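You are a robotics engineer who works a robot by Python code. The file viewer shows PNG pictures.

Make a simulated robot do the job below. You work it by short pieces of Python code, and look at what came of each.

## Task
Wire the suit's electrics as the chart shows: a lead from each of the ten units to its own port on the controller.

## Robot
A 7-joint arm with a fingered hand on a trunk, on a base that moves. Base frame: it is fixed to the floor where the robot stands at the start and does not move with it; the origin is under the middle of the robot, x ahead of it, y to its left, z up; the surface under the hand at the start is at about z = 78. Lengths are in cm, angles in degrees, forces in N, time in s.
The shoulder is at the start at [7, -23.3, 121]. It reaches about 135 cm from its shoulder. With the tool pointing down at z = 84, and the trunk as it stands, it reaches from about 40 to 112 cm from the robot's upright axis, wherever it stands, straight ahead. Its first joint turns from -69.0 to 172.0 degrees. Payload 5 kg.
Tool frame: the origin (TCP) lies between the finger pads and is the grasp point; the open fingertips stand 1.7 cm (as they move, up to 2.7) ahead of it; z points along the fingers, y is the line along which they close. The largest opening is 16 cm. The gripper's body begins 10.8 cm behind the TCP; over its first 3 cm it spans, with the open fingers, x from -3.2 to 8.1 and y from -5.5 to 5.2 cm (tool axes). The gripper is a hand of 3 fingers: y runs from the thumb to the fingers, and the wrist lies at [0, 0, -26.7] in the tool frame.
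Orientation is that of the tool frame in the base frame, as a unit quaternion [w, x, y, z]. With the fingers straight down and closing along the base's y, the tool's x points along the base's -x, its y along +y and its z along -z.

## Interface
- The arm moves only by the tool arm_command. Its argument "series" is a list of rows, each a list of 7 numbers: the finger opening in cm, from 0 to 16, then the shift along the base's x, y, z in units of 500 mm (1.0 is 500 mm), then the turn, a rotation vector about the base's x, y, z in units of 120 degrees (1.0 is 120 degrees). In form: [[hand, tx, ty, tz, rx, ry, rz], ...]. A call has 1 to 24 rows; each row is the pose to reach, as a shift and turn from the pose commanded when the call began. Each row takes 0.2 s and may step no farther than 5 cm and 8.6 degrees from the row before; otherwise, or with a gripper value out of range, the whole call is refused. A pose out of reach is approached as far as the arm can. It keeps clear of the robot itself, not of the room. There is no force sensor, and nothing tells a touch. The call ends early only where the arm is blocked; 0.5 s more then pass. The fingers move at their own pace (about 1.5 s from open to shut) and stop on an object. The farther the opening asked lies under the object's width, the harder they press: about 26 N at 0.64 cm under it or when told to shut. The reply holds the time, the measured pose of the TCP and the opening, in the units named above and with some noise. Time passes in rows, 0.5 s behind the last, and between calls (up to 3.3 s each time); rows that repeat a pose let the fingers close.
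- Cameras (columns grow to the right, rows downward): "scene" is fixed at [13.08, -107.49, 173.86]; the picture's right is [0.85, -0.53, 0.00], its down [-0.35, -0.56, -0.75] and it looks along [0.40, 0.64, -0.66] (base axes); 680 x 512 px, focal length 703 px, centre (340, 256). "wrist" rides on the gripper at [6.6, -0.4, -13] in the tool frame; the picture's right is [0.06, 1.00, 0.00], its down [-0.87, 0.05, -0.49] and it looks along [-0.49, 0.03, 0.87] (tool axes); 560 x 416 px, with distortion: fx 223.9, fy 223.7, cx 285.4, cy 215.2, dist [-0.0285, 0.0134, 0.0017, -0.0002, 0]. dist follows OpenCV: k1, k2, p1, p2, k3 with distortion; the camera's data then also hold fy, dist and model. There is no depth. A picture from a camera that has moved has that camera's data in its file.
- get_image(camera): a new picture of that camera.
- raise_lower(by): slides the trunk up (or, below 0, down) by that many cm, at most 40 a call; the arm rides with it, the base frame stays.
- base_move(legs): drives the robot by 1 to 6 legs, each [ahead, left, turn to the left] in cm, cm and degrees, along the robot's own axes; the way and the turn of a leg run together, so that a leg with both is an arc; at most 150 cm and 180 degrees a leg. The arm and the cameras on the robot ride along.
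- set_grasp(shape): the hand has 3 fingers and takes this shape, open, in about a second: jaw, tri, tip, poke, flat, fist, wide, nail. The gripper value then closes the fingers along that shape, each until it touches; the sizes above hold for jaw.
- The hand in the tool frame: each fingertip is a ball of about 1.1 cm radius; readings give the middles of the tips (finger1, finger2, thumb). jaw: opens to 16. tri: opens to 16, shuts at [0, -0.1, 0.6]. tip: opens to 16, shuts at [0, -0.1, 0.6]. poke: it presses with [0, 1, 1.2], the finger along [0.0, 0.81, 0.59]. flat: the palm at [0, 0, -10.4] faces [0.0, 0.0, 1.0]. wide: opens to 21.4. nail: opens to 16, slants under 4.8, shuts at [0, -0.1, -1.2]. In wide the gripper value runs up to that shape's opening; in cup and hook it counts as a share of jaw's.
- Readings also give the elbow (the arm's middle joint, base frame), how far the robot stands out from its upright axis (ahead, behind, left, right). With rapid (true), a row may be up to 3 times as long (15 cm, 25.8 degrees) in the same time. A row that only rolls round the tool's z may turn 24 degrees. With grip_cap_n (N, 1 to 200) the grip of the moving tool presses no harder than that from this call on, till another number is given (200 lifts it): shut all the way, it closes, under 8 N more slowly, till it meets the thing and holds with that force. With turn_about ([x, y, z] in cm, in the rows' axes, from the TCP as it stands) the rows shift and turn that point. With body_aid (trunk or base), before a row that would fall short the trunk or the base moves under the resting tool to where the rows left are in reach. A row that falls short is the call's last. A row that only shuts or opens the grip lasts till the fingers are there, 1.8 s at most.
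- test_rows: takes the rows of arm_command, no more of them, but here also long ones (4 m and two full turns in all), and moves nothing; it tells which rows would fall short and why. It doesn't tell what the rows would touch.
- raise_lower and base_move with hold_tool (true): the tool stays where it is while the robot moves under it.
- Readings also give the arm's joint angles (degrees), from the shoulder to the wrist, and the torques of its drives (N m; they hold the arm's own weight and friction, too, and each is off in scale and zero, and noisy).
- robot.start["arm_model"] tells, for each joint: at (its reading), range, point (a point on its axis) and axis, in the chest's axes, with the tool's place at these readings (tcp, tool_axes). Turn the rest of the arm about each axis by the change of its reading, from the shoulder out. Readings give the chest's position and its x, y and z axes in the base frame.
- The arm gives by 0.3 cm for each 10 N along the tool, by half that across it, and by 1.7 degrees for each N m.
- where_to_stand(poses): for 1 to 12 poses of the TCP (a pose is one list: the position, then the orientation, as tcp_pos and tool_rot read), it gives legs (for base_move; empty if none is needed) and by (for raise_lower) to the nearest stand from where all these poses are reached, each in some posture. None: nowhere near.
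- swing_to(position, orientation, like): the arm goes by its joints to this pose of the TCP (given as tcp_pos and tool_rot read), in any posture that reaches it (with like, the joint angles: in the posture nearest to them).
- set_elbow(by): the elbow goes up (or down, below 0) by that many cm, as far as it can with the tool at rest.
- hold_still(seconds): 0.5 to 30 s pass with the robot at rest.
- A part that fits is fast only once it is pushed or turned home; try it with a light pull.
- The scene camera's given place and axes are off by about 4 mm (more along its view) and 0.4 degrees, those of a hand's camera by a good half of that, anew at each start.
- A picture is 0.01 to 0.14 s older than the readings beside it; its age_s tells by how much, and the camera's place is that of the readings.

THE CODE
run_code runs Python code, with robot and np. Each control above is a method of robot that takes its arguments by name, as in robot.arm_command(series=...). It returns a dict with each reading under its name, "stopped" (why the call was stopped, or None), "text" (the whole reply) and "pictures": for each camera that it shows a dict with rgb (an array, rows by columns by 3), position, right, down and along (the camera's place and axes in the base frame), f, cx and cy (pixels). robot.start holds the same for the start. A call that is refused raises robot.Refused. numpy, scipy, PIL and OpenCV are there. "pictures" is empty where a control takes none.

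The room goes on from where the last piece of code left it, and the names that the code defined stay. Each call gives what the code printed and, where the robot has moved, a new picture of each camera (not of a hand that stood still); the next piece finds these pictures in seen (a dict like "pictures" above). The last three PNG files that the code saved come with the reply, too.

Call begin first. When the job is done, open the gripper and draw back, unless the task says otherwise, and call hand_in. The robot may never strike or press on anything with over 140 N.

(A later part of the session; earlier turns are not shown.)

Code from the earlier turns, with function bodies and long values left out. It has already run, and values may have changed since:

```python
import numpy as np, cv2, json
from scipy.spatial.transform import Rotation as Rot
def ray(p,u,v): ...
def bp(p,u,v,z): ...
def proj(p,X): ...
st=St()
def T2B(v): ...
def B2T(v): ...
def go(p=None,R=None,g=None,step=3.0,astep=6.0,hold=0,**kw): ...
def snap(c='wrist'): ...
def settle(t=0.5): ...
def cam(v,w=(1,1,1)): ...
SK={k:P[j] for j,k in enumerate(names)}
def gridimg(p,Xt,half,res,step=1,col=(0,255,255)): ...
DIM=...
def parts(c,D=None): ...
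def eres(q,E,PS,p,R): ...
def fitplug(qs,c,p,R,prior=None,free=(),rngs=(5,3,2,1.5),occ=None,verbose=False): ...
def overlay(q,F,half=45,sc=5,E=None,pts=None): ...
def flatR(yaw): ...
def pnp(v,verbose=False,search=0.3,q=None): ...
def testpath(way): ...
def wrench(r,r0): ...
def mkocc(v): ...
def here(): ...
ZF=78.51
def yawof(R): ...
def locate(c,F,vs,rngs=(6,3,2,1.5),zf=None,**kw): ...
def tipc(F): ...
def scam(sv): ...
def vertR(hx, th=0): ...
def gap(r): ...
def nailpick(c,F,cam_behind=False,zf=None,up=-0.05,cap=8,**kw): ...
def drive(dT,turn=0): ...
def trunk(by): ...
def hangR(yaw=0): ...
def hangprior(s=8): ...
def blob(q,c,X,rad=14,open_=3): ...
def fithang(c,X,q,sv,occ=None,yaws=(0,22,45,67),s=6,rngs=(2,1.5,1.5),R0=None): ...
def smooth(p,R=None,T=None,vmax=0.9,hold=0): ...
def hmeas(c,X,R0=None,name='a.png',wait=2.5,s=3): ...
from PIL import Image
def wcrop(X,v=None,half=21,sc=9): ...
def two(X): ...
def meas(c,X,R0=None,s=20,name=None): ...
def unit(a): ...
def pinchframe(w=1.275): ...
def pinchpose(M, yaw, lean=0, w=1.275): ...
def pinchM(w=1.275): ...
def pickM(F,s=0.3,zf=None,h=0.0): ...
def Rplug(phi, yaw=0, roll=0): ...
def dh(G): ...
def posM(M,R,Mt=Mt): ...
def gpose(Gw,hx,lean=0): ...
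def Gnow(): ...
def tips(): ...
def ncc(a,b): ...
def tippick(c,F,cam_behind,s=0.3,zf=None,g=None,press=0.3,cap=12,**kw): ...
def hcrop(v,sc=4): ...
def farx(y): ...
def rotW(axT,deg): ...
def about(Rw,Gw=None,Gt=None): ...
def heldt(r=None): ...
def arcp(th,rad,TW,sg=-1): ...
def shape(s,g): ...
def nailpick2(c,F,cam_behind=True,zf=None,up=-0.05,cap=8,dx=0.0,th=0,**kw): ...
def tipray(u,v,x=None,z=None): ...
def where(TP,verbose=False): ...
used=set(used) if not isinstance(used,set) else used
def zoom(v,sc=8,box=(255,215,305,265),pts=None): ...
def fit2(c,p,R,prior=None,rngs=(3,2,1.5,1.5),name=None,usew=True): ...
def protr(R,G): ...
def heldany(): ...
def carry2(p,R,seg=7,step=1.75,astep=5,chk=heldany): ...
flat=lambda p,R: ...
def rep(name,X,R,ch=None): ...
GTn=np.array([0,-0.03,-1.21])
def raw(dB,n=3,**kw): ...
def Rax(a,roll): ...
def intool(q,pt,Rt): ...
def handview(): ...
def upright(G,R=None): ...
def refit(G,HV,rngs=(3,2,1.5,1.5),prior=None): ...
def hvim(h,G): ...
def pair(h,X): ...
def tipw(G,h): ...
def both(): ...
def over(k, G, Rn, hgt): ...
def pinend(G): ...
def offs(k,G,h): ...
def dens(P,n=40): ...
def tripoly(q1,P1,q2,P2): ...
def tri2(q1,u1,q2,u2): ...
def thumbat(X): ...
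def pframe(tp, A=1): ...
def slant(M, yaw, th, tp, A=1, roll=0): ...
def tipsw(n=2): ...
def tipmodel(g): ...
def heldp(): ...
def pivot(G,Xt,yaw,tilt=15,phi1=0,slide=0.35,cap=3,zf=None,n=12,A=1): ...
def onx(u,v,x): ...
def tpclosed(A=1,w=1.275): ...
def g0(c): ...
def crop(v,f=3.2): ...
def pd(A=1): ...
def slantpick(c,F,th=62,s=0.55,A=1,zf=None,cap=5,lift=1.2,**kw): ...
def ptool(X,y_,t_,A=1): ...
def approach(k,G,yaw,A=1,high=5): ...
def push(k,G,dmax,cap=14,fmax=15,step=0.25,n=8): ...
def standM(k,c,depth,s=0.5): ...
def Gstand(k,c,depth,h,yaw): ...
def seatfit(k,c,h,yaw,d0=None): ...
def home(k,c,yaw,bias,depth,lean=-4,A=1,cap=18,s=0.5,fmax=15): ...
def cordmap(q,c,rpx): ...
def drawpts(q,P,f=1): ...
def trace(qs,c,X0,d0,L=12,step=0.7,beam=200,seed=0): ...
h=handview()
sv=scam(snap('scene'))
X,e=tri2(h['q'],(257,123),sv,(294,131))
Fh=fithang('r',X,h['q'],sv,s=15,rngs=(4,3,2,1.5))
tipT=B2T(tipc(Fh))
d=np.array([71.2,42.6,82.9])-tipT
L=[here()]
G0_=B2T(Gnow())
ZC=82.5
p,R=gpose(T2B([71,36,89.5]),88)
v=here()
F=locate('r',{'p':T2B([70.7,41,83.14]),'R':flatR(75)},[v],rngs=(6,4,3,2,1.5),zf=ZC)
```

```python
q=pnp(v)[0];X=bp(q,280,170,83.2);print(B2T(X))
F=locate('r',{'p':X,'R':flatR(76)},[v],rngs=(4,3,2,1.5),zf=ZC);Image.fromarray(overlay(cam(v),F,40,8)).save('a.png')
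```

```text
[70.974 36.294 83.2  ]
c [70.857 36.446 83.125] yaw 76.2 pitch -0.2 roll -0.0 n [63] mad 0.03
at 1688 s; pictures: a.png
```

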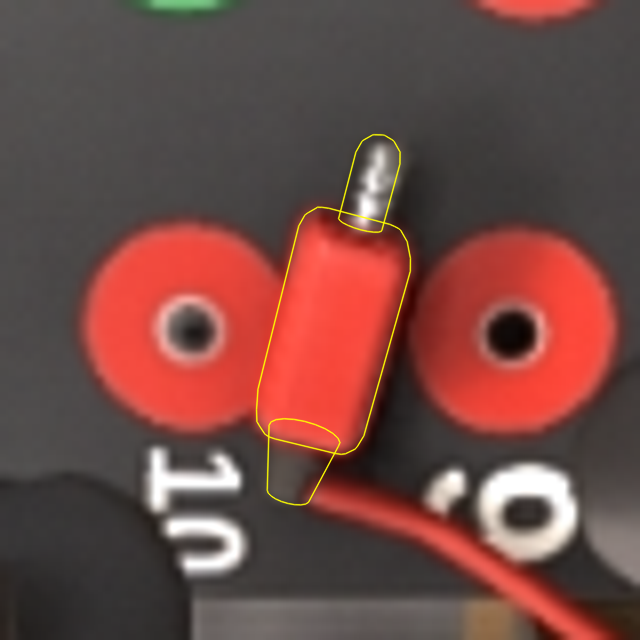

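```python
yw=yawof(F['R']);M=pickM(F,0.5,ZC);tp=tipmodel(1.5)
way=[slant(M+[0,0,6],y_,t_,tp) for y_,t_ in ((yw,30),(yw,67))];assert testpath(way)
go(g=1.6)
for p,R in way: go(p,R)
G,L=slantpick('r',F,th=67,s=0.5,zf=ZC)
Image.fromarray(np.hstack([crop(v) for v in L])).save('b.png')
assert heldp()
HV=[]
go(st.p+[0,0,2.5],step=1)
for X,y_,t_ in (([69,35,88],90,10),([67,34,86.5],100,-20),([67.5,34,86.5],195,0)):
    carry2(*ptool(X,y_,t_),chk=heldp);print(tips(),'%.2f'%pd())
    if t_!=10: HV.append(handview())
G1=refit(G,HV,rngs=(3,2,1.5,1.5));print(dh({**G,'n':0,'mad':0}))
Image.fromarray(np.vstack([hvim(h,G1) for h in HV])).save('a.png')
```

```text
c [70.81  36.405 83.138] yaw 75.7 pitch -1.5 roll -0.2 n [57] mad 0.08
F [ 0.6 -3.2  4.7] h [3.15 0.92 1.04] [[1.44, 1.15, 0.55], [-1.54, 1.6, 0.65], [0.02, -1.21, 0.3]] 3.23
[[1.47, 1.36, 0.49], [-1.54, 1.38, 0.63], [0.04, -1.44, 0.43]] 3.24
[[1.54, 1.15, 0.59], [-1.53, 1.49, 0.69], [-0.07, -1.31, 0.34]] 3.18
[[1.54, 1.15, 0.59], [-1.43, 1.36, 0.68], [-0.07, -1.37, 0.44]] 3.06
[[1.54, 1.15, 0.59], [-1.5, 1.34, 0.57], [-0.07, -1.37, 0.44]] 3.07
c [-0.89  0.    1.5 ] ax [0.4  0.18 0.9 ] phi 24 x [ 0.32 -0.95  0.05] tip [-0.08  0.36  3.32] n [26, 30, 35] mad 0.16
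c [-0.74 -0.01  1.15] ax [0.37 0.08 0.93] phi 22 x [ 0.44 -0.89 -0.1 ] tip [0.01 0.15 3.03] n 0 mad 0.00
at 1716 s; pictures: scene, wrist, b.png, a.png
```

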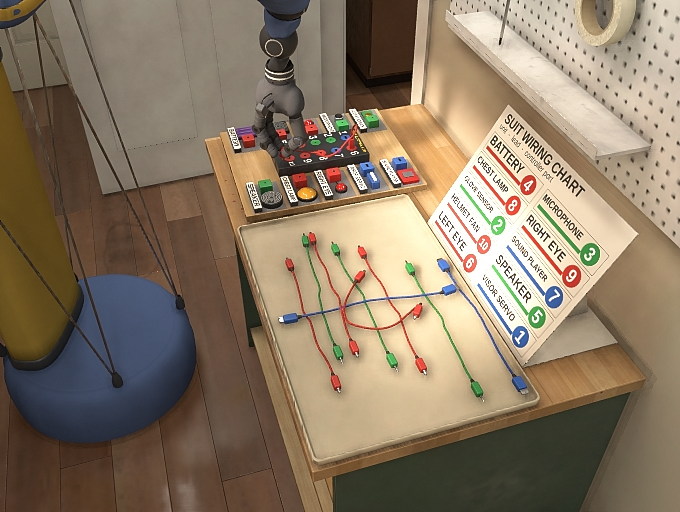

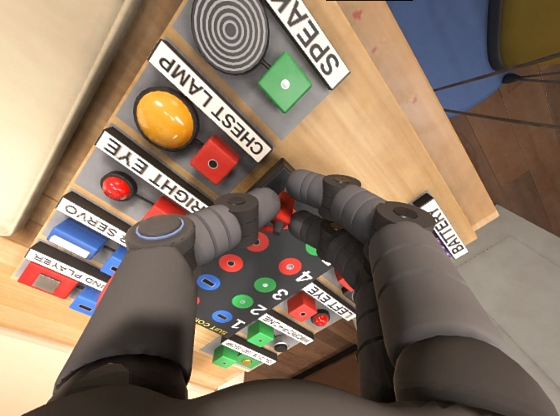

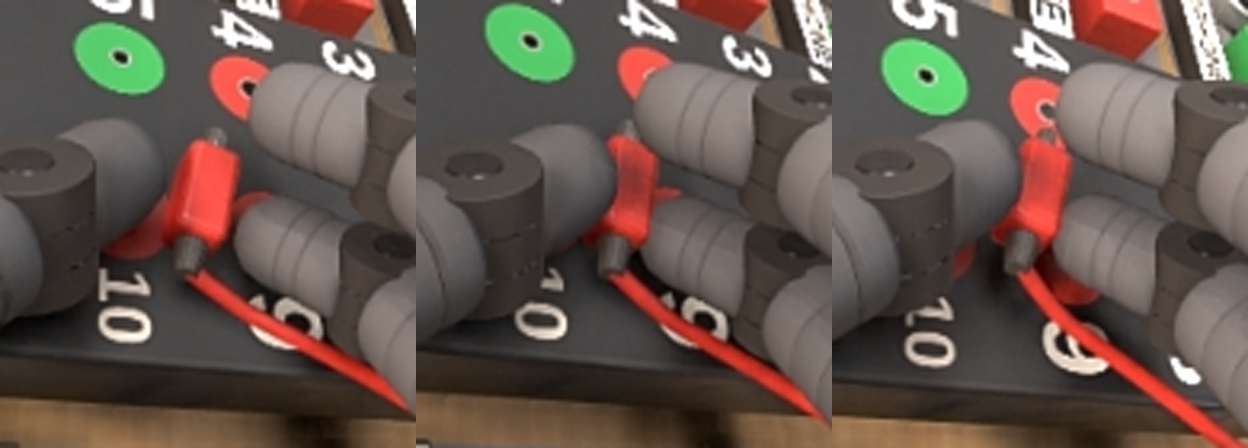

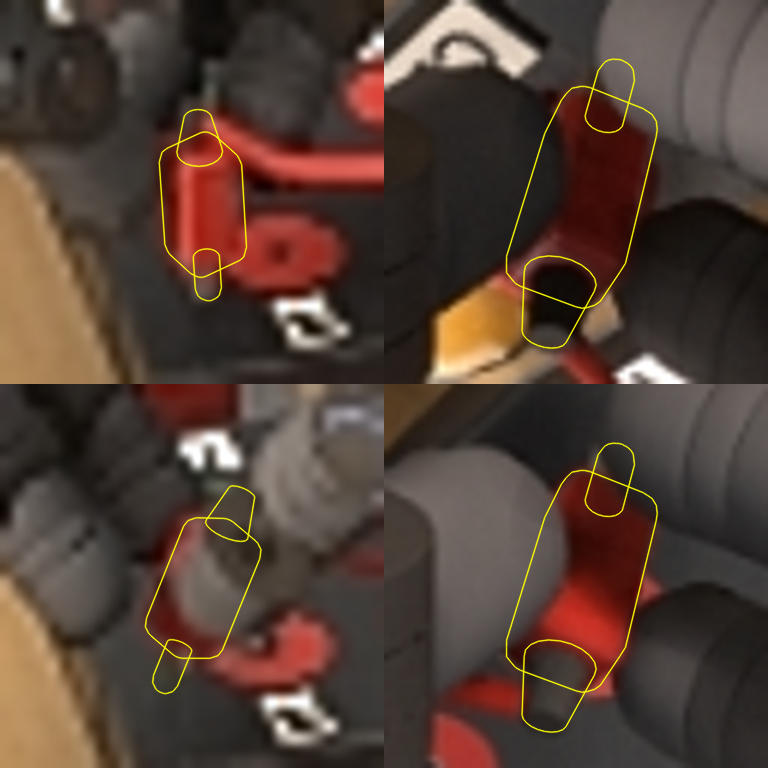

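```python
HV=[]
for X,y_,t_ in (([62.8,33.5,85.8],195,0),([62.8,33.5,85.8],115,-18)):
    carry2(*ptool(X,y_,t_),chk=heldp);print(tips(),'%.2f'%pd());HV.append(handview())
best=[]
for ro in (-25,0,25):
    Gi=dict(G);Gi['R']=G['R']@Rot.from_euler('z',ro,degrees=True).as_matrix();best.append(refit(Gi,HV,rngs=(3,2,1.5,1.5)))
G1=min(best,key=lambda g:g['mad']/sum(g['n']))
Image.fromarray(np.vstack([hvim(h,G1) for h in HV])).save('a.png')
```

```text
[[1.54, 1.15, 0.59], [-1.5, 1.34, 0.57], [-0.07, -1.37, 0.44]] 3.07
[[1.54, 1.15, 0.59], [-1.5, 1.34, 0.57], [-0.07, -1.37, 0.44]] 3.07
c [-0.82 -0.02  1.36] ax [0.44 0.15 0.88] phi 27 x [ 0.58 -0.8  -0.15] tip [0.07 0.29 3.15] n [36, 51, 40] mad 0.13
c [-0.82 -0.02  1.36] ax [0.45 0.15 0.88] phi 27 x [ 0.58 -0.8  -0.16] tip [0.08 0.29 3.15] n [37, 50, 43] mad 0.14
c [-0.82 -0.02  1.36] ax [0.44 0.15 0.88] phi 27 x [ 0.58 -0.8  -0.15] tip [0.08 0.29 3.15] n [39, 51, 41] mad 0.14
at 1723 s; pictures: scene, wrist, a.png
```

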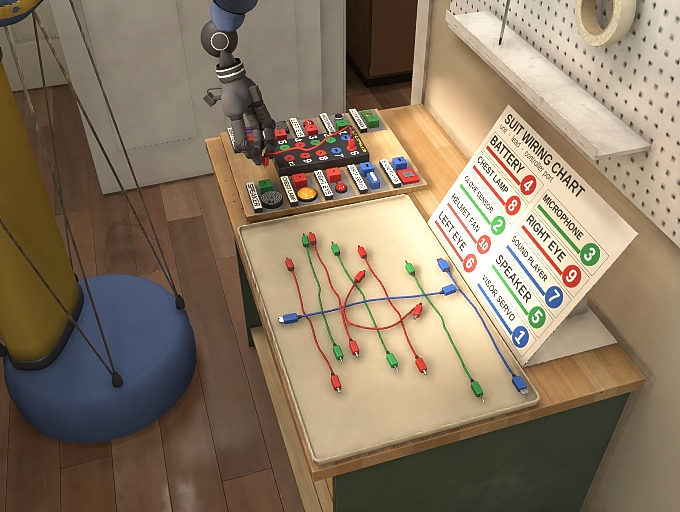

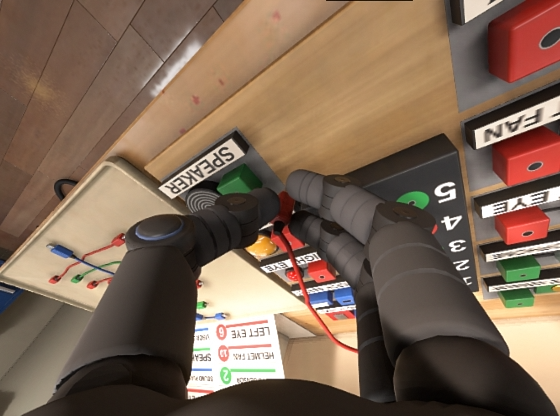

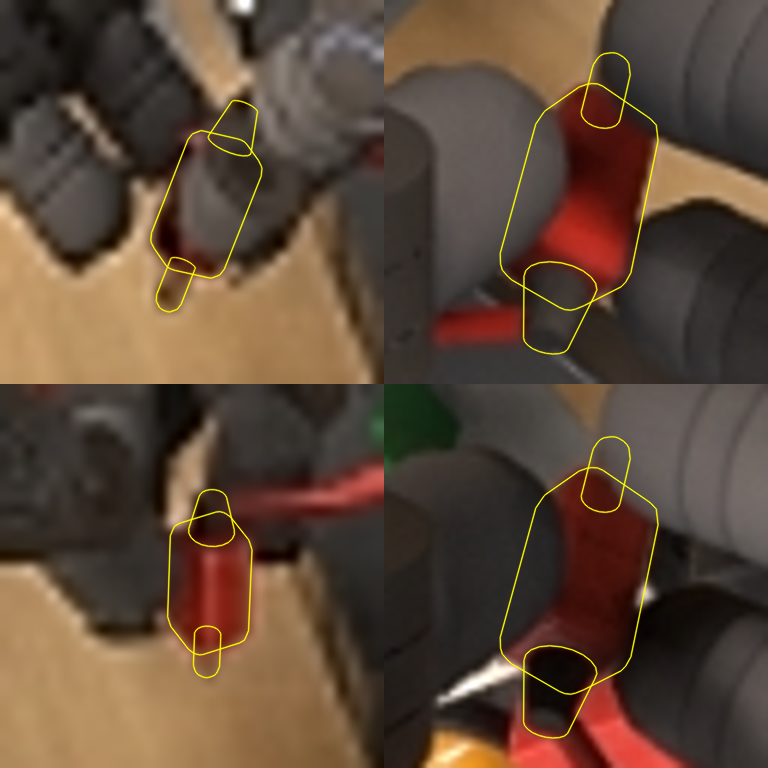

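```python
G=G1
def push(k,G,dmax,cap=9,fmax=9,step=0.25,n=8,A=1):
    h=handview();o,a=offs(k,G,h);r0=st.last;z0=st.p[2]-o[2];L=[h]
    go(st.p-T2B([o[0],o[1],0])*0.7+[0,0,-(o[2]+0.2)],step=0.25,hold=1,grip_cap_n=cap)
    for i in range(n):
        h=handview();o,a=offs(k,G,h);F=wrench(st.last,r0);dc=z0-st.p[2];L.append(h)
        print('cmd %.2f depth %.2f'%(dc,-o[2]),'xy',o[:2].round(2),'F',F.round(1),'pd %.2f'%pd(A))
        if -o[2]>dmax-0.06 or F[2]>fmax or dc+o[2]>0.35 or pd(A)<2.7: break
        go(st.p-[0,0,min(step,dmax+o[2]+0.1)],hold=1)
    return L,z0
carry2(*ptool([68,40,89],160,-15),chk=heldp)
h=approach('leye',G,180,high=4);print(offs('leye',G,h))
L,z0=push('leye',G,0.75);go(hold=1,grip_cap_n=3)
ims=[hvim(h,G) for h in L];Image.fromarray(np.vstack([ims[0]]+ims[-2:])).save('a.png')
```

```text
off [-0.09  0.05  0.76] ax [-0.  0. -1.] [[1.54, 1.15, 0.59], [-1.5, 1.34, 0.57], [-0.07, -1.37, 0.44]]
off [-0.01 -0.06  0.43] ax [ 0.  0. -1.] [[1.54, 1.15, 0.59], [-1.5, 1.34, 0.57], [-0.07, -1.37, 0.44]]
(array([0.013, 0.042, 0.415]), array([ 0.   ,  0.001, -1.   ]))
cmd 0.20 depth 0.18 xy [-0.02 -0.05] F [0.  1.6 0.7] pd 3.11
cmd 0.45 depth 0.36 xy [ 0.   -0.03] F [0.2 1.  2.7] pd 2.96
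cmd 0.70 depth 0.48 xy [ 0.02 -0.01] F [1.5 0.8 3.3] pd 2.95
cmd 0.95 depth 0.66 xy [ 0.09 -0.01] F [0.7 1.2 5.9] pd 2.87
cmd 1.14 depth 1.03 xy [ 0.03 -0.04] F [0.8 0.9 3.1] pd 2.76
at 1740 s; pictures: scene, wrist, a.png
```

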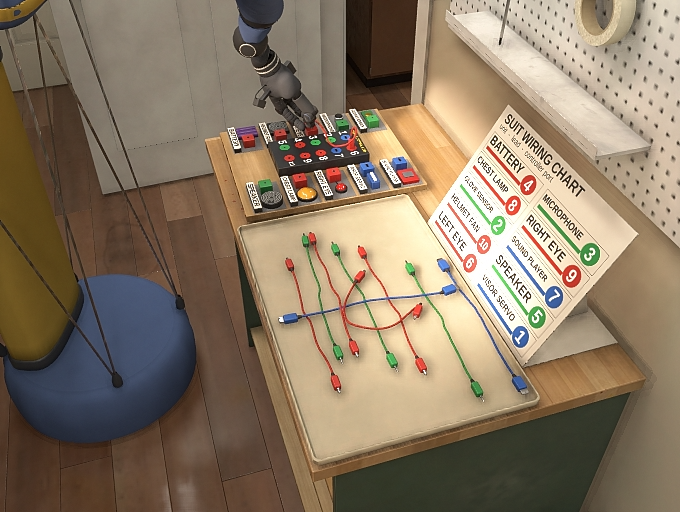

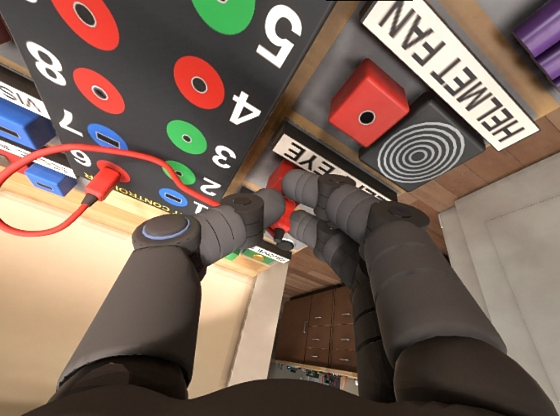

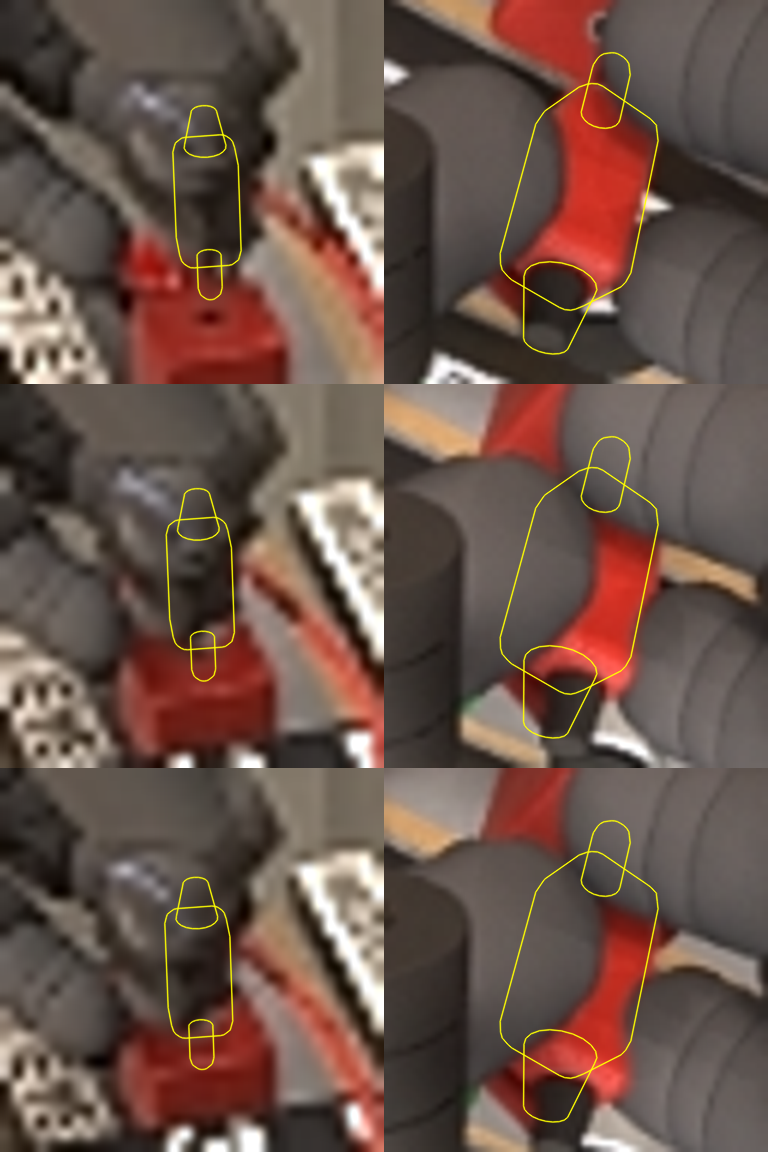

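```python
h=L[-1];bias=h['pt']-st.p;bias[2]=0
M=standM('leye','r',0.35,0.3)-bias;p,R=slant(M,180,-15,tipmodel(1.3))
go(p,R,g=1.3,step=0.4,astep=5,hold=1,grip_cap_n=6);h=handview();print(tips())
gp,im=seatfit('leye','r',h,180,0.35);Image.fromarray(np.hstack([im,hvim(h,Gstand('leye','r',0.35,h,180))])).save('a.png')
```

```text
[[1.44, 1.78, 0.65], [-1.51, 1.66, 0.77], [0.01, -1.93, 0.51]]
gap 0.64 n [47] mad 0.17 sd 0.06
at 1742 s; pictures: scene, wrist, a.png
```

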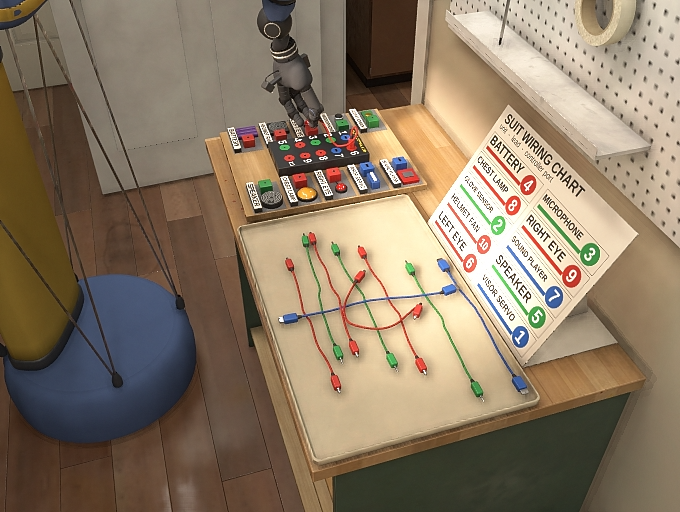

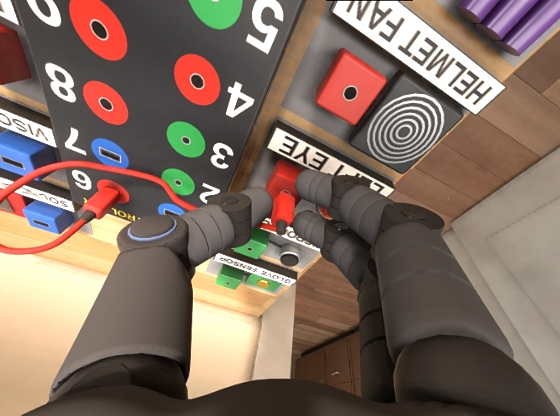

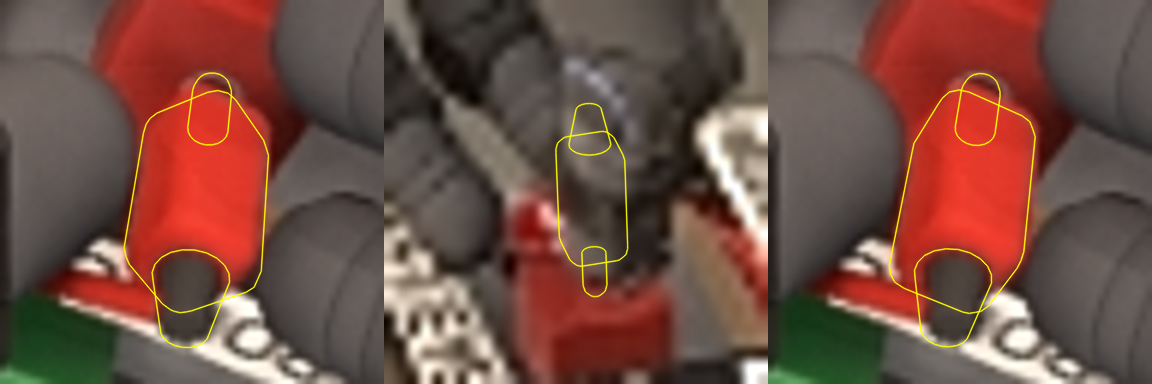

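```python
def seatfit(k,c,h,yaw,d0=None,tries=(0,30,60),quiet=False):
    D=DIM[c];d0=D['lp'] if d0 is None else d0
    pr=lambda p,R:np.r_[(p+R[:,2]*(D['L']/2)-SK[k])[:2]/0.03,R[:2,2]/0.02]
    q=dict(h['q']);q.pop('f32',None);best=None
    for dy in (tries if c!='b' else (0,)):
        F=fitplug([q],c,SK[k]+[0,0,D['lp']-d0+D['L']/2],vertR((yaw+90+dy) if c!='b' else 90),prior=pr,rngs=(3,2,1.5,1.5),occ=[mkocc(h['v'])])
        sc=np.exp(-(eres(q,F['Es'][0],parts(c),F['p'],F['R'])/0.3)**2).sum() if len(F['Es'][0]) else 0
        if best is None or sc>best[0]: best=(sc,F)
    F=best[1];gp=F['p'][2]-D['L']/2-SK[k][2];x=B2T(F['R'][:,0]);y_=(np.degrees(np.arctan2(x[1],x[0]))-yaw+45)%90-45
    if not quiet: print('gap %.2f'%gp,'roll %.0f'%y_,'n',F['n'],'mad %.2f'%F['mad'],'sc %.0f'%best[0])
    return gp,y_,overlay(q,F,32,6)
gp,dy,im0=seatfit('leye','r',h,180,0.35)
yw=180+np.clip(dy,-30,30)
p,R=slant(standM('leye','r',1-gp,0.5)-bias,yw,-5,tipmodel(1.4));go(p,R,g=1.7,step=0.5,astep=5,hold=1)
h=home('leye','r',yw,bias,1-gp,lean=-5);gp,dy,im=seatfit('leye','r',h,yw);Image.fromarray(np.hstack([im0,im])).save('a.png')
```

```text
gap 0.65 roll -37 n [47] mad 0.16 sc 31
[[1.53, -0.09, 0.4], [-1.43, 1.44, 0.7], [0.05, -1.2, 0.38]] 3.04
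cmd 0.25 moved 0.05 F [0.9 0.5 4. ] pd 3.04
cmd 0.50 moved 0.13 F [-1.8 -1.4  9.2] pd 3.04
cmd 0.75 moved 0.28 F [-1.3 -1.4 11.7] pd 2.95
cmd 1.00 moved 0.60 F [-2.8 -1.5 11.3] pd 2.95
cmd 1.25 moved 0.73 F [-1.2 -1.7 13. ] pd 2.95
cmd 1.50 moved 0.84 F [-3.4 -1.9 15.2] pd 2.95
gap 0.14 roll -21 n [34] mad 0.10 sc 26
at 1755 s; pictures: scene, wrist, a.png
```

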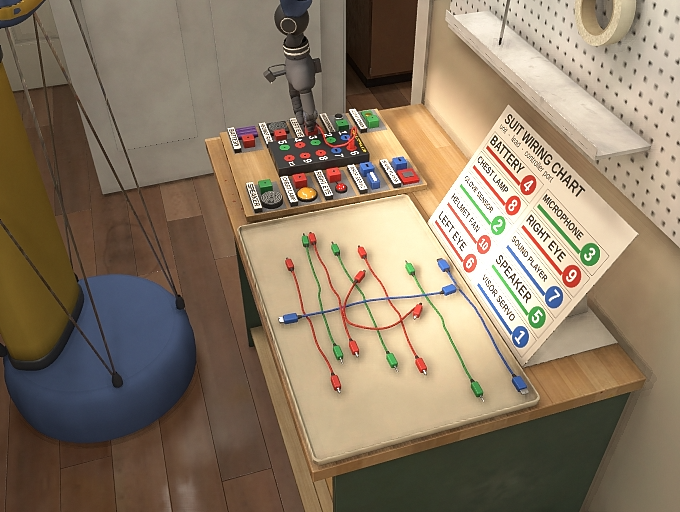

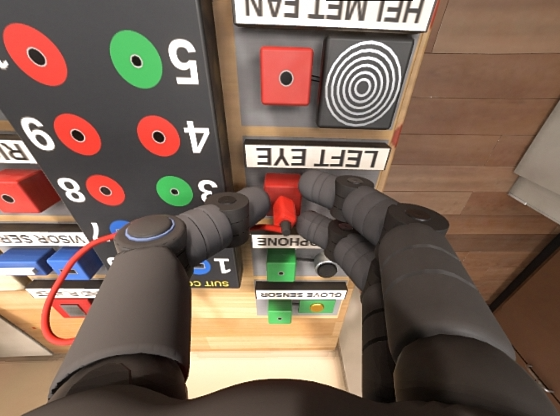

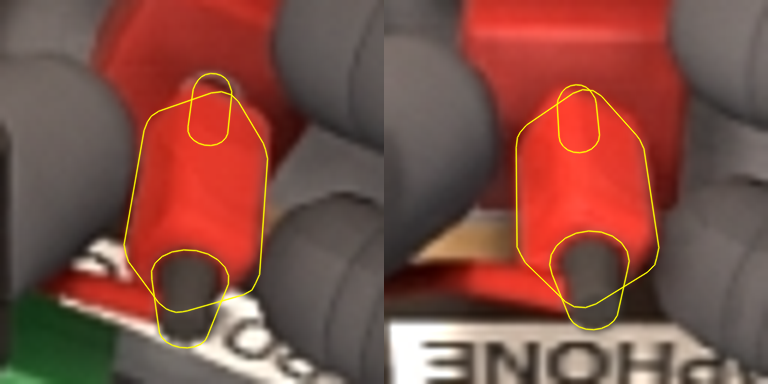

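```python
def retreat(yaw,g=2.6):
    n_=T2B([np.cos(np.radians(yaw)),np.sin(np.radians(yaw)),0])
    go(st.p+[0,0,0.6],g=g,hold=1);go(st.p+n_*1.2+[0,0,1.6],step=0.8);go(st.p+n_*2+[0,0,2.5],step=1.2)
def lowcheck(k,c,yaw,th=-35):
    n_=T2B([np.cos(np.radians(yaw)),np.sin(np.radians(yaw)),0])
    p,R=slant(SK[k]+n_*2.5+[0,0,6.5],yaw,th,tipmodel(1));go(p,R,g=3,hold=1);h=handview();gp,dy,im=seatfit(k,c,h,yaw)
    u=proj(h['q'],SK[k]+[0,0,1.3]).astype(int);return gp,np.hstack([im,cv2.resize(h['q']['rgb'][u[1]-32:u[1]+32,u[0]-32:u[0]+32],None,fx=6,fy=6,interpolation=cv2.INTER_CUBIC)])
used.add('leye');retreat(yw);gp,im=lowcheck('leye','r',170);Image.fromarray(im).save('a.png')
```

```text
gap 0.18 roll -33 n [50] mad 0.17 sc 30
at 1760 s; pictures: scene, wrist, a.png
```

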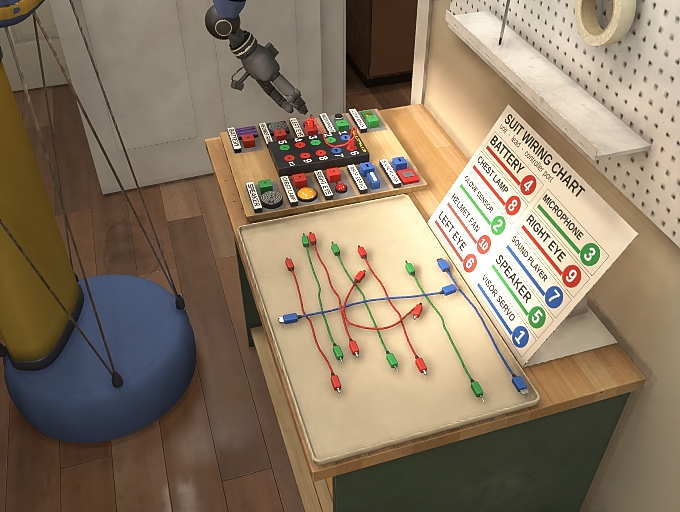

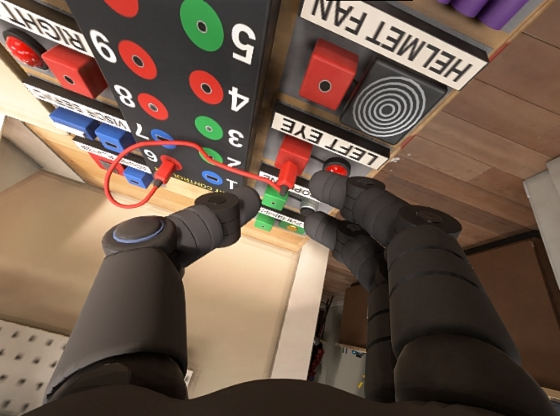

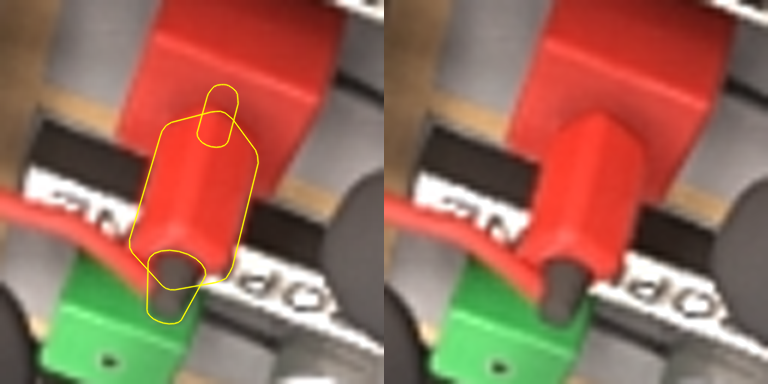

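```python
def home(k,c,yaw,bias,depth,lean=-4,A=1,cap=26,s=0.45,fmax=21,n=9):
    p,R=slant(standM(k,c,depth,s)-bias,yaw,lean,tpclosed(A,DIM[c]['w']),A);go(p,R,g=0,hold=3,grip_cap_n=cap);h=handview();r0=st.last;z0=st.p[2];zm=h['pt'][2];print(tips(),'%.2f'%pd(A));out=[]
    for i in range(n):
        go(st.p-[0,0,0.3],hold=1);h=handview();F=wrench(st.last,r0);dm=zm-h['pt'][2];dc=z0-st.p[2];out.append('%.1f/%.2f/%.0fN'%(dc,dm,F[2]))
        if F[2]>fmax or dc-dm>0.95 or dm>DIM[c]['lp']-depth+0.7: break
    print(' '.join(out),'pd %.2f'%pd(A))
    go(st.p+[0,0,max(0,dc-dm+0.1)],hold=1);go(g=g0(c)+0.8,hold=2);return handview()
def reenter(k,c,yaw,bias,depth,lean=-5,A=1,s=0.45):
    n_=T2B([np.cos(np.radians(yaw)),np.sin(np.radians(yaw)),0]);p,R=slant(standM(k,c,depth,s)-bias,yaw,lean,tipmodel(1.4),A)
    go(p+n_*3+[0,0,3],R,g=2.4);go(p+n_*1+[0,0,1.2],step=1);go(p,step=0.6,hold=1)
im0=im;reenter('leye','r',150,bias,0.85);h=home('leye','r',150,bias,0.85,lean=-5);retreat(150);gp,im=lowcheck('leye','r',170);Image.fromarray(np.vstack([im0,im])).save('a.png')
```

```text
[[1.48, -0.23, 0.28], [-1.56, 1.4, 0.64], [0.07, -1.15, 0.35]] 3.04
0.3/0.05/5N 0.6/0.12/14N 0.9/0.20/19N 1.2/0.37/23N pd 2.97
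gap 0.18 roll -29 n [53] mad 0.20 sc 30
at 1777 s; pictures: scene, wrist, a.png
```

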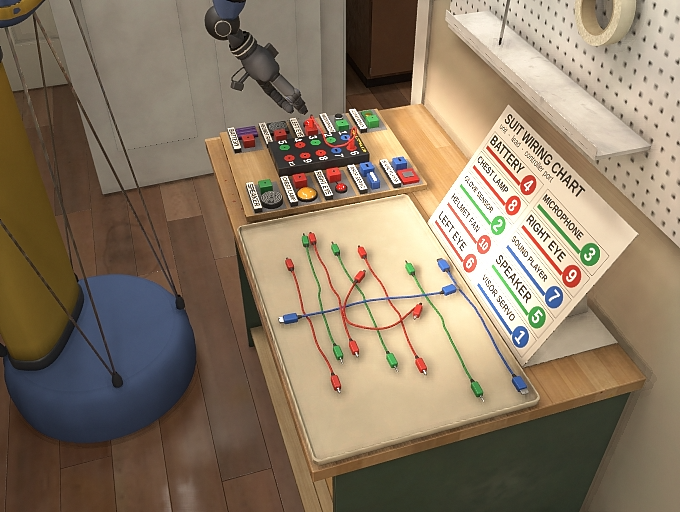

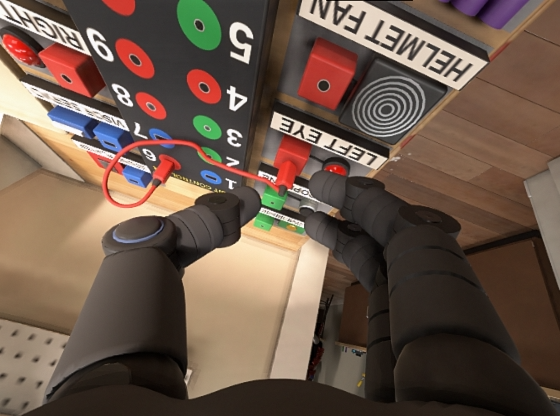

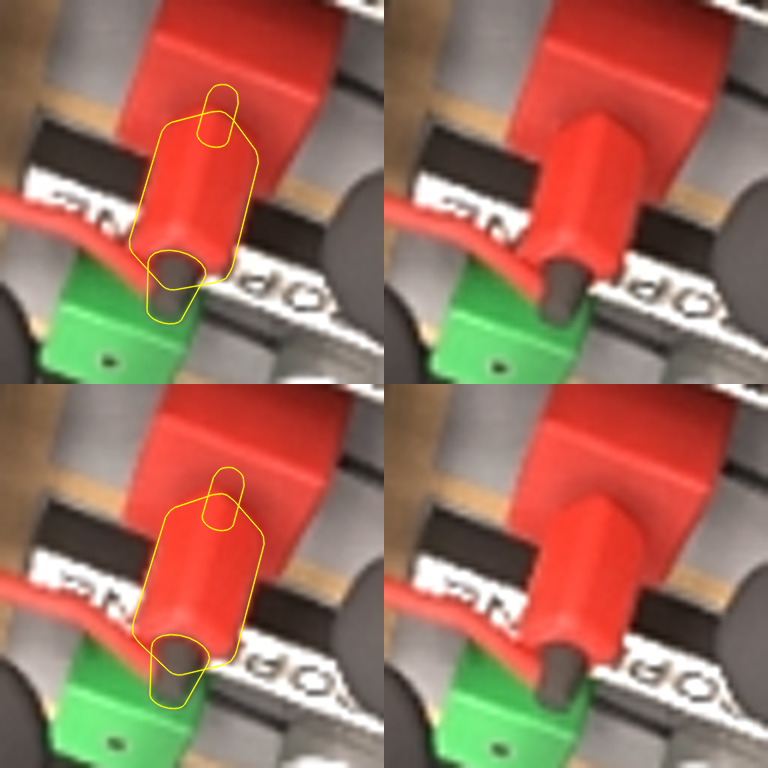

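```python
p,R=gpose(T2B([70,35,97]),150);go(p,R,g=9);p,R=gpose(T2B([72,-4,93]),90);go(p,R,g=12,hold=1);va=here();p,R=gpose(T2B([72,-30,93]),90);go(p,R,hold=1);vb=here()
a=gridimg(cam(va),np.array([73,4,79.]),(21,15),0.04,2);b=gridimg(cam(vb),np.array([73,-23,79.]),(21,15),0.04,2)
Image.fromarray(np.vstack([a[:-120],b[:]])).save('a.png')
```

```text
at 1786 s; pictures: scene, wrist, a.png
```

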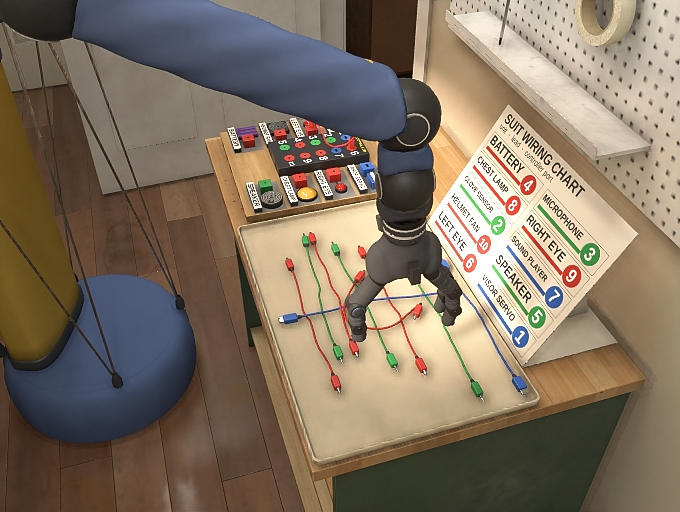

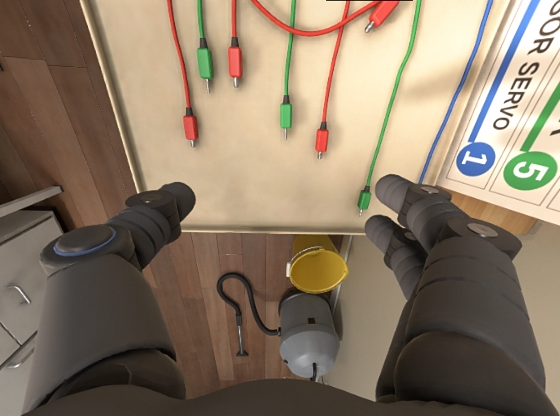

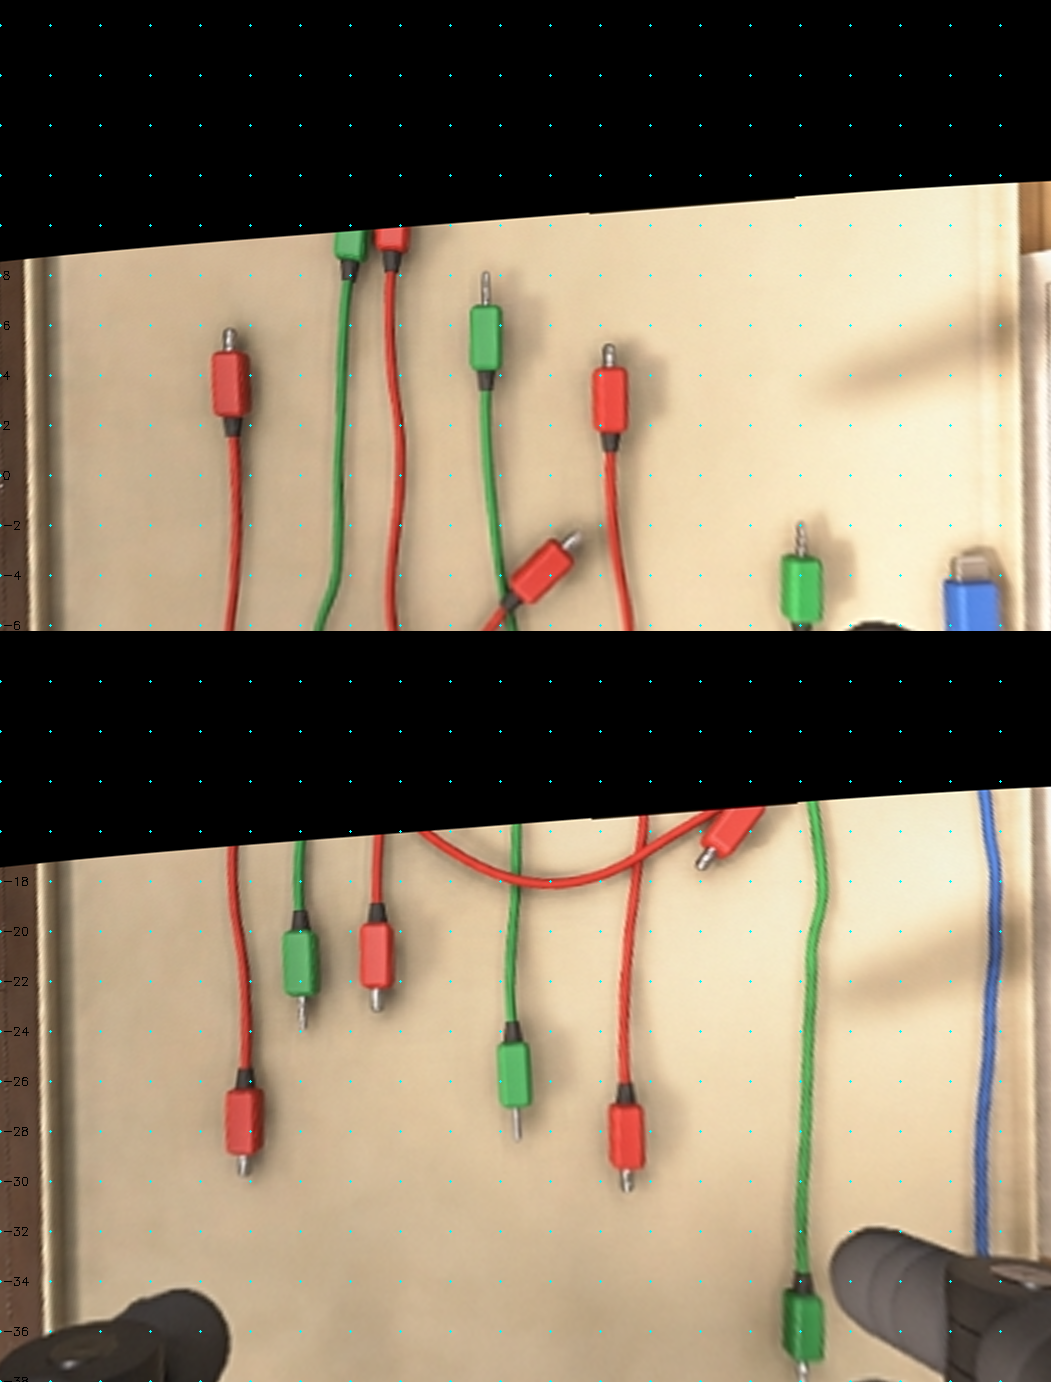

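```python
go(st.p+[0,0,2]);shape('nail',2.2);GT=GTn
p,R=gpose(T2B([72.2,-17.7,85]),168);go(p,R,hold=1);v=here();q=cam(v)
a=gridimg(q,np.array([72,-17,79.05]),(7,5),0.02,1);Image.fromarray(a).save('a.png');print(tips())
```

```text
[[1.51, 2.1, -1.17], [-1.49, 2.1, -1.15], [-0.09, -2.26, -1.3]]
at 1795 s; pictures: scene, wrist, a.png
```

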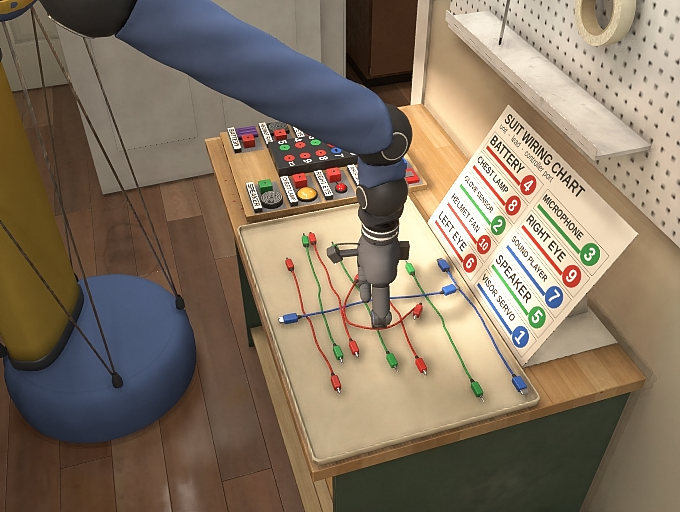

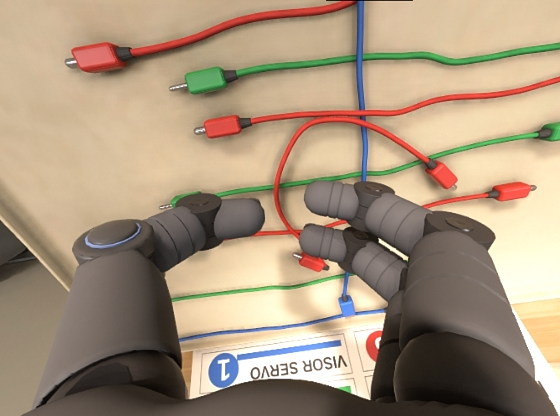

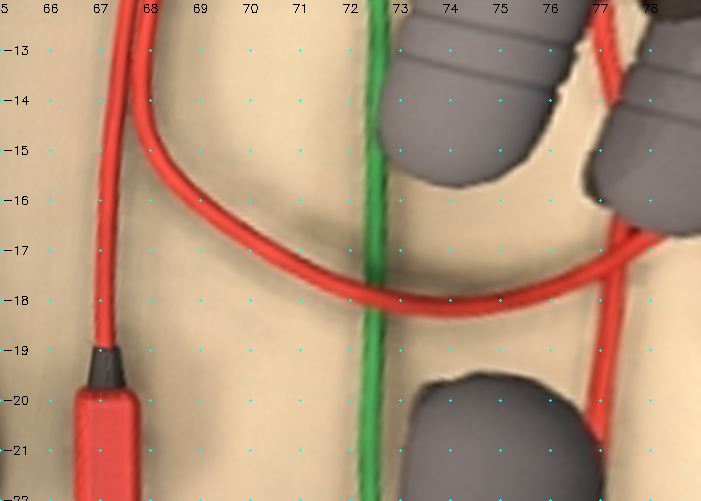

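```python
p,R=gpose(T2B([74.9,-17.9,ZF+3]),184);go(p,R,g=1.8,hold=1,grip_cap_n=5);p,R=gpose(T2B([74.9,-17.9,ZF+1.25]),184);go(p,R,step=0.6,hold=1);L=[here()]
go(g=0,hold=4);L.append(here());print(tips());go(st.p+[0,0,4],step=0.8);L.append(here())
Image.fromarray(np.hstack([cv2.resize(v['rgb'][100:330,180:400],None,fx=2,fy=2,interpolation=cv2.INTER_CUBIC) for v in L])).save('a.png')
```

```text
[[1.53, 0.62, -1.17], [-1.48, 0.56, -1.13], [0.05, -1.02, -1.28]]
at 1801 s; pictures: scene, wrist, a.png
```

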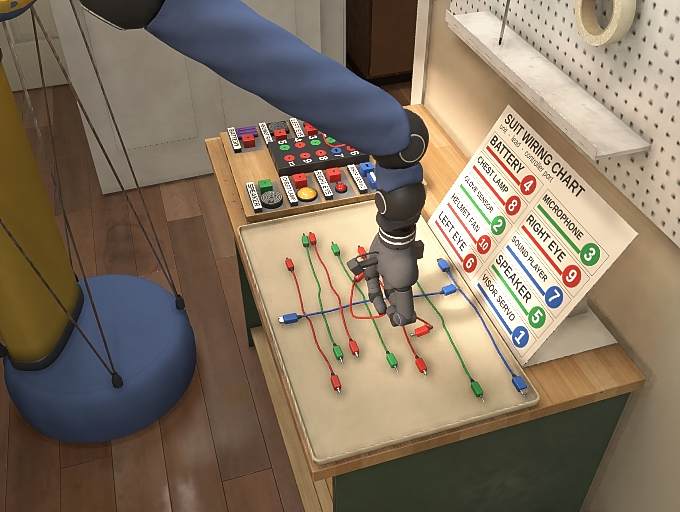

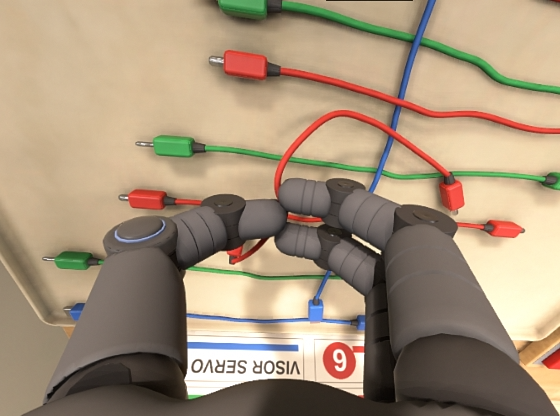

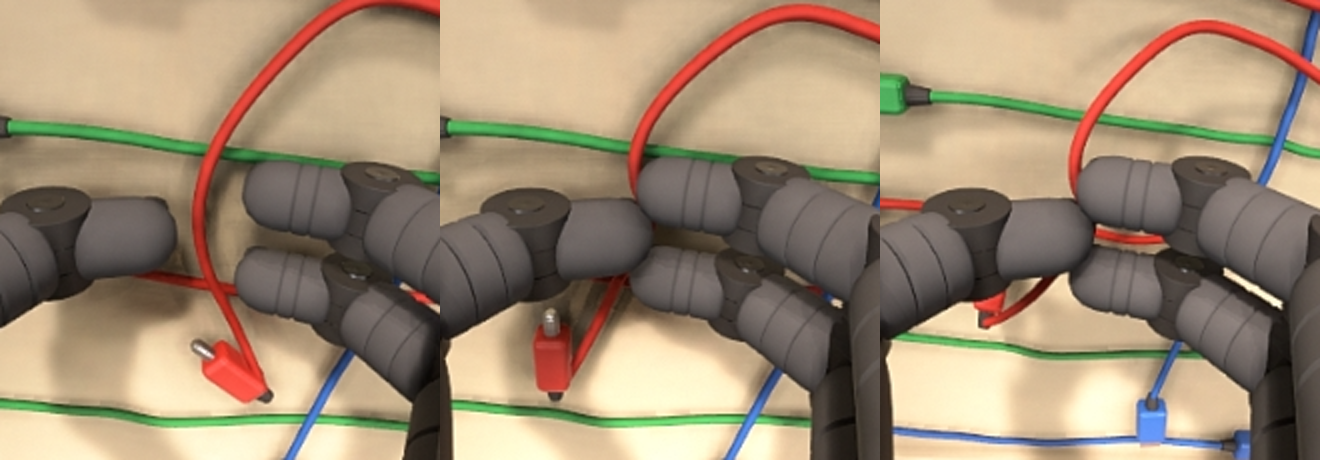

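```python
for X,hx in (([75,-15,89],190),([75,-4,92],235),([74.5,11,91],268)):
    p,R=gpose(T2B(X),hx);go(p,R,step=1.4,astep=5)
settle(1.5);s=snap('scene');Image.fromarray(cv2.resize(s['rgb'][140:290,290:420],None,fx=5,fy=5,interpolation=cv2.INTER_CUBIC)).save('a.png')
```

```text
at 1810 s; pictures: scene, wrist, a.png
```

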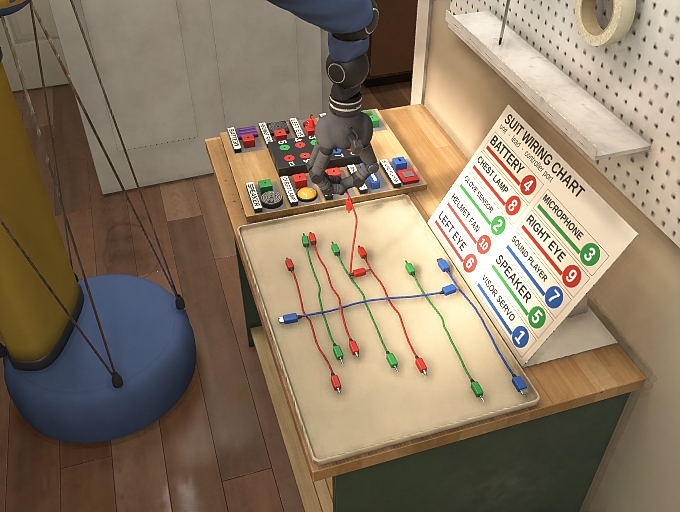

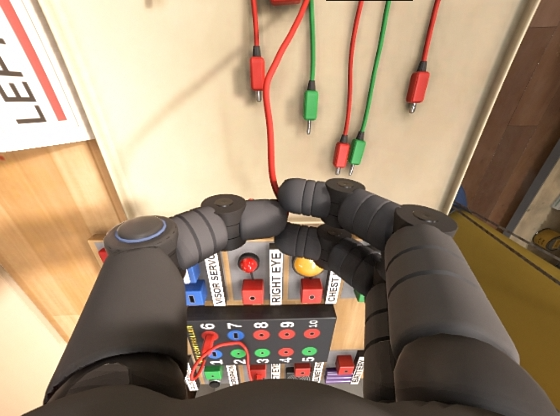

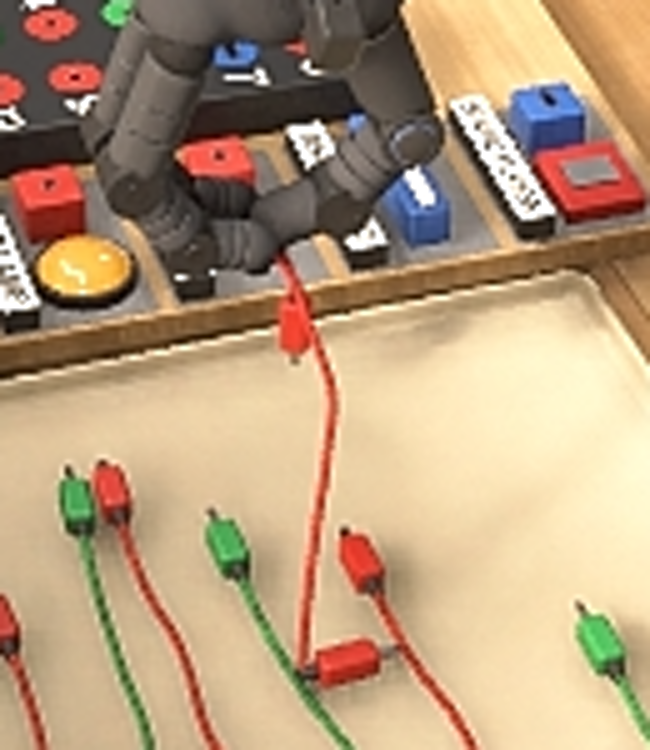

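```python
sv=scam(s);o,d=ray(sv,348.6,211.8);oT,dT=B2T(o),B2T(d);X=oT+dT*(15-oT[1])/dT[1];print(X)
G0_=B2T(Gnow());z0=G0_[2]-(X[2]-ZF-0.2);y0=G0_[1]+0.8
def laydown(G0,z0,back,zend,hx,n=8):
    b=np.array([np.cos(np.radians(back[1])),np.sin(np.radians(back[1]))])*back[0]
    for t in np.linspace(0,np.pi/2,n):
        p,R=gpose(T2B([*(np.array(G0[:2])+b*np.sin(t)),zend+(z0-zend)*np.cos(t)]),hx);go(p,R,step=0.8)
laydown([G0_[0],y0],z0,(5.5,270),ZF+2.8,268);go(g=4,hold=3);go(st.p+[0,0,7],step=1.5)
p,R=gpose(T2B([67.4,-12,85]),268);go(p,R,g=2,hold=1);v=here();q=cam(v)
a=gridimg(q,np.array([67,-13,79.05]),(7,8),0.025,1);Image.fromarray(a).save('a.png')
```

```text
[77.224 15.    80.491]
at 1823 s; pictures: scene, wrist, a.png
```

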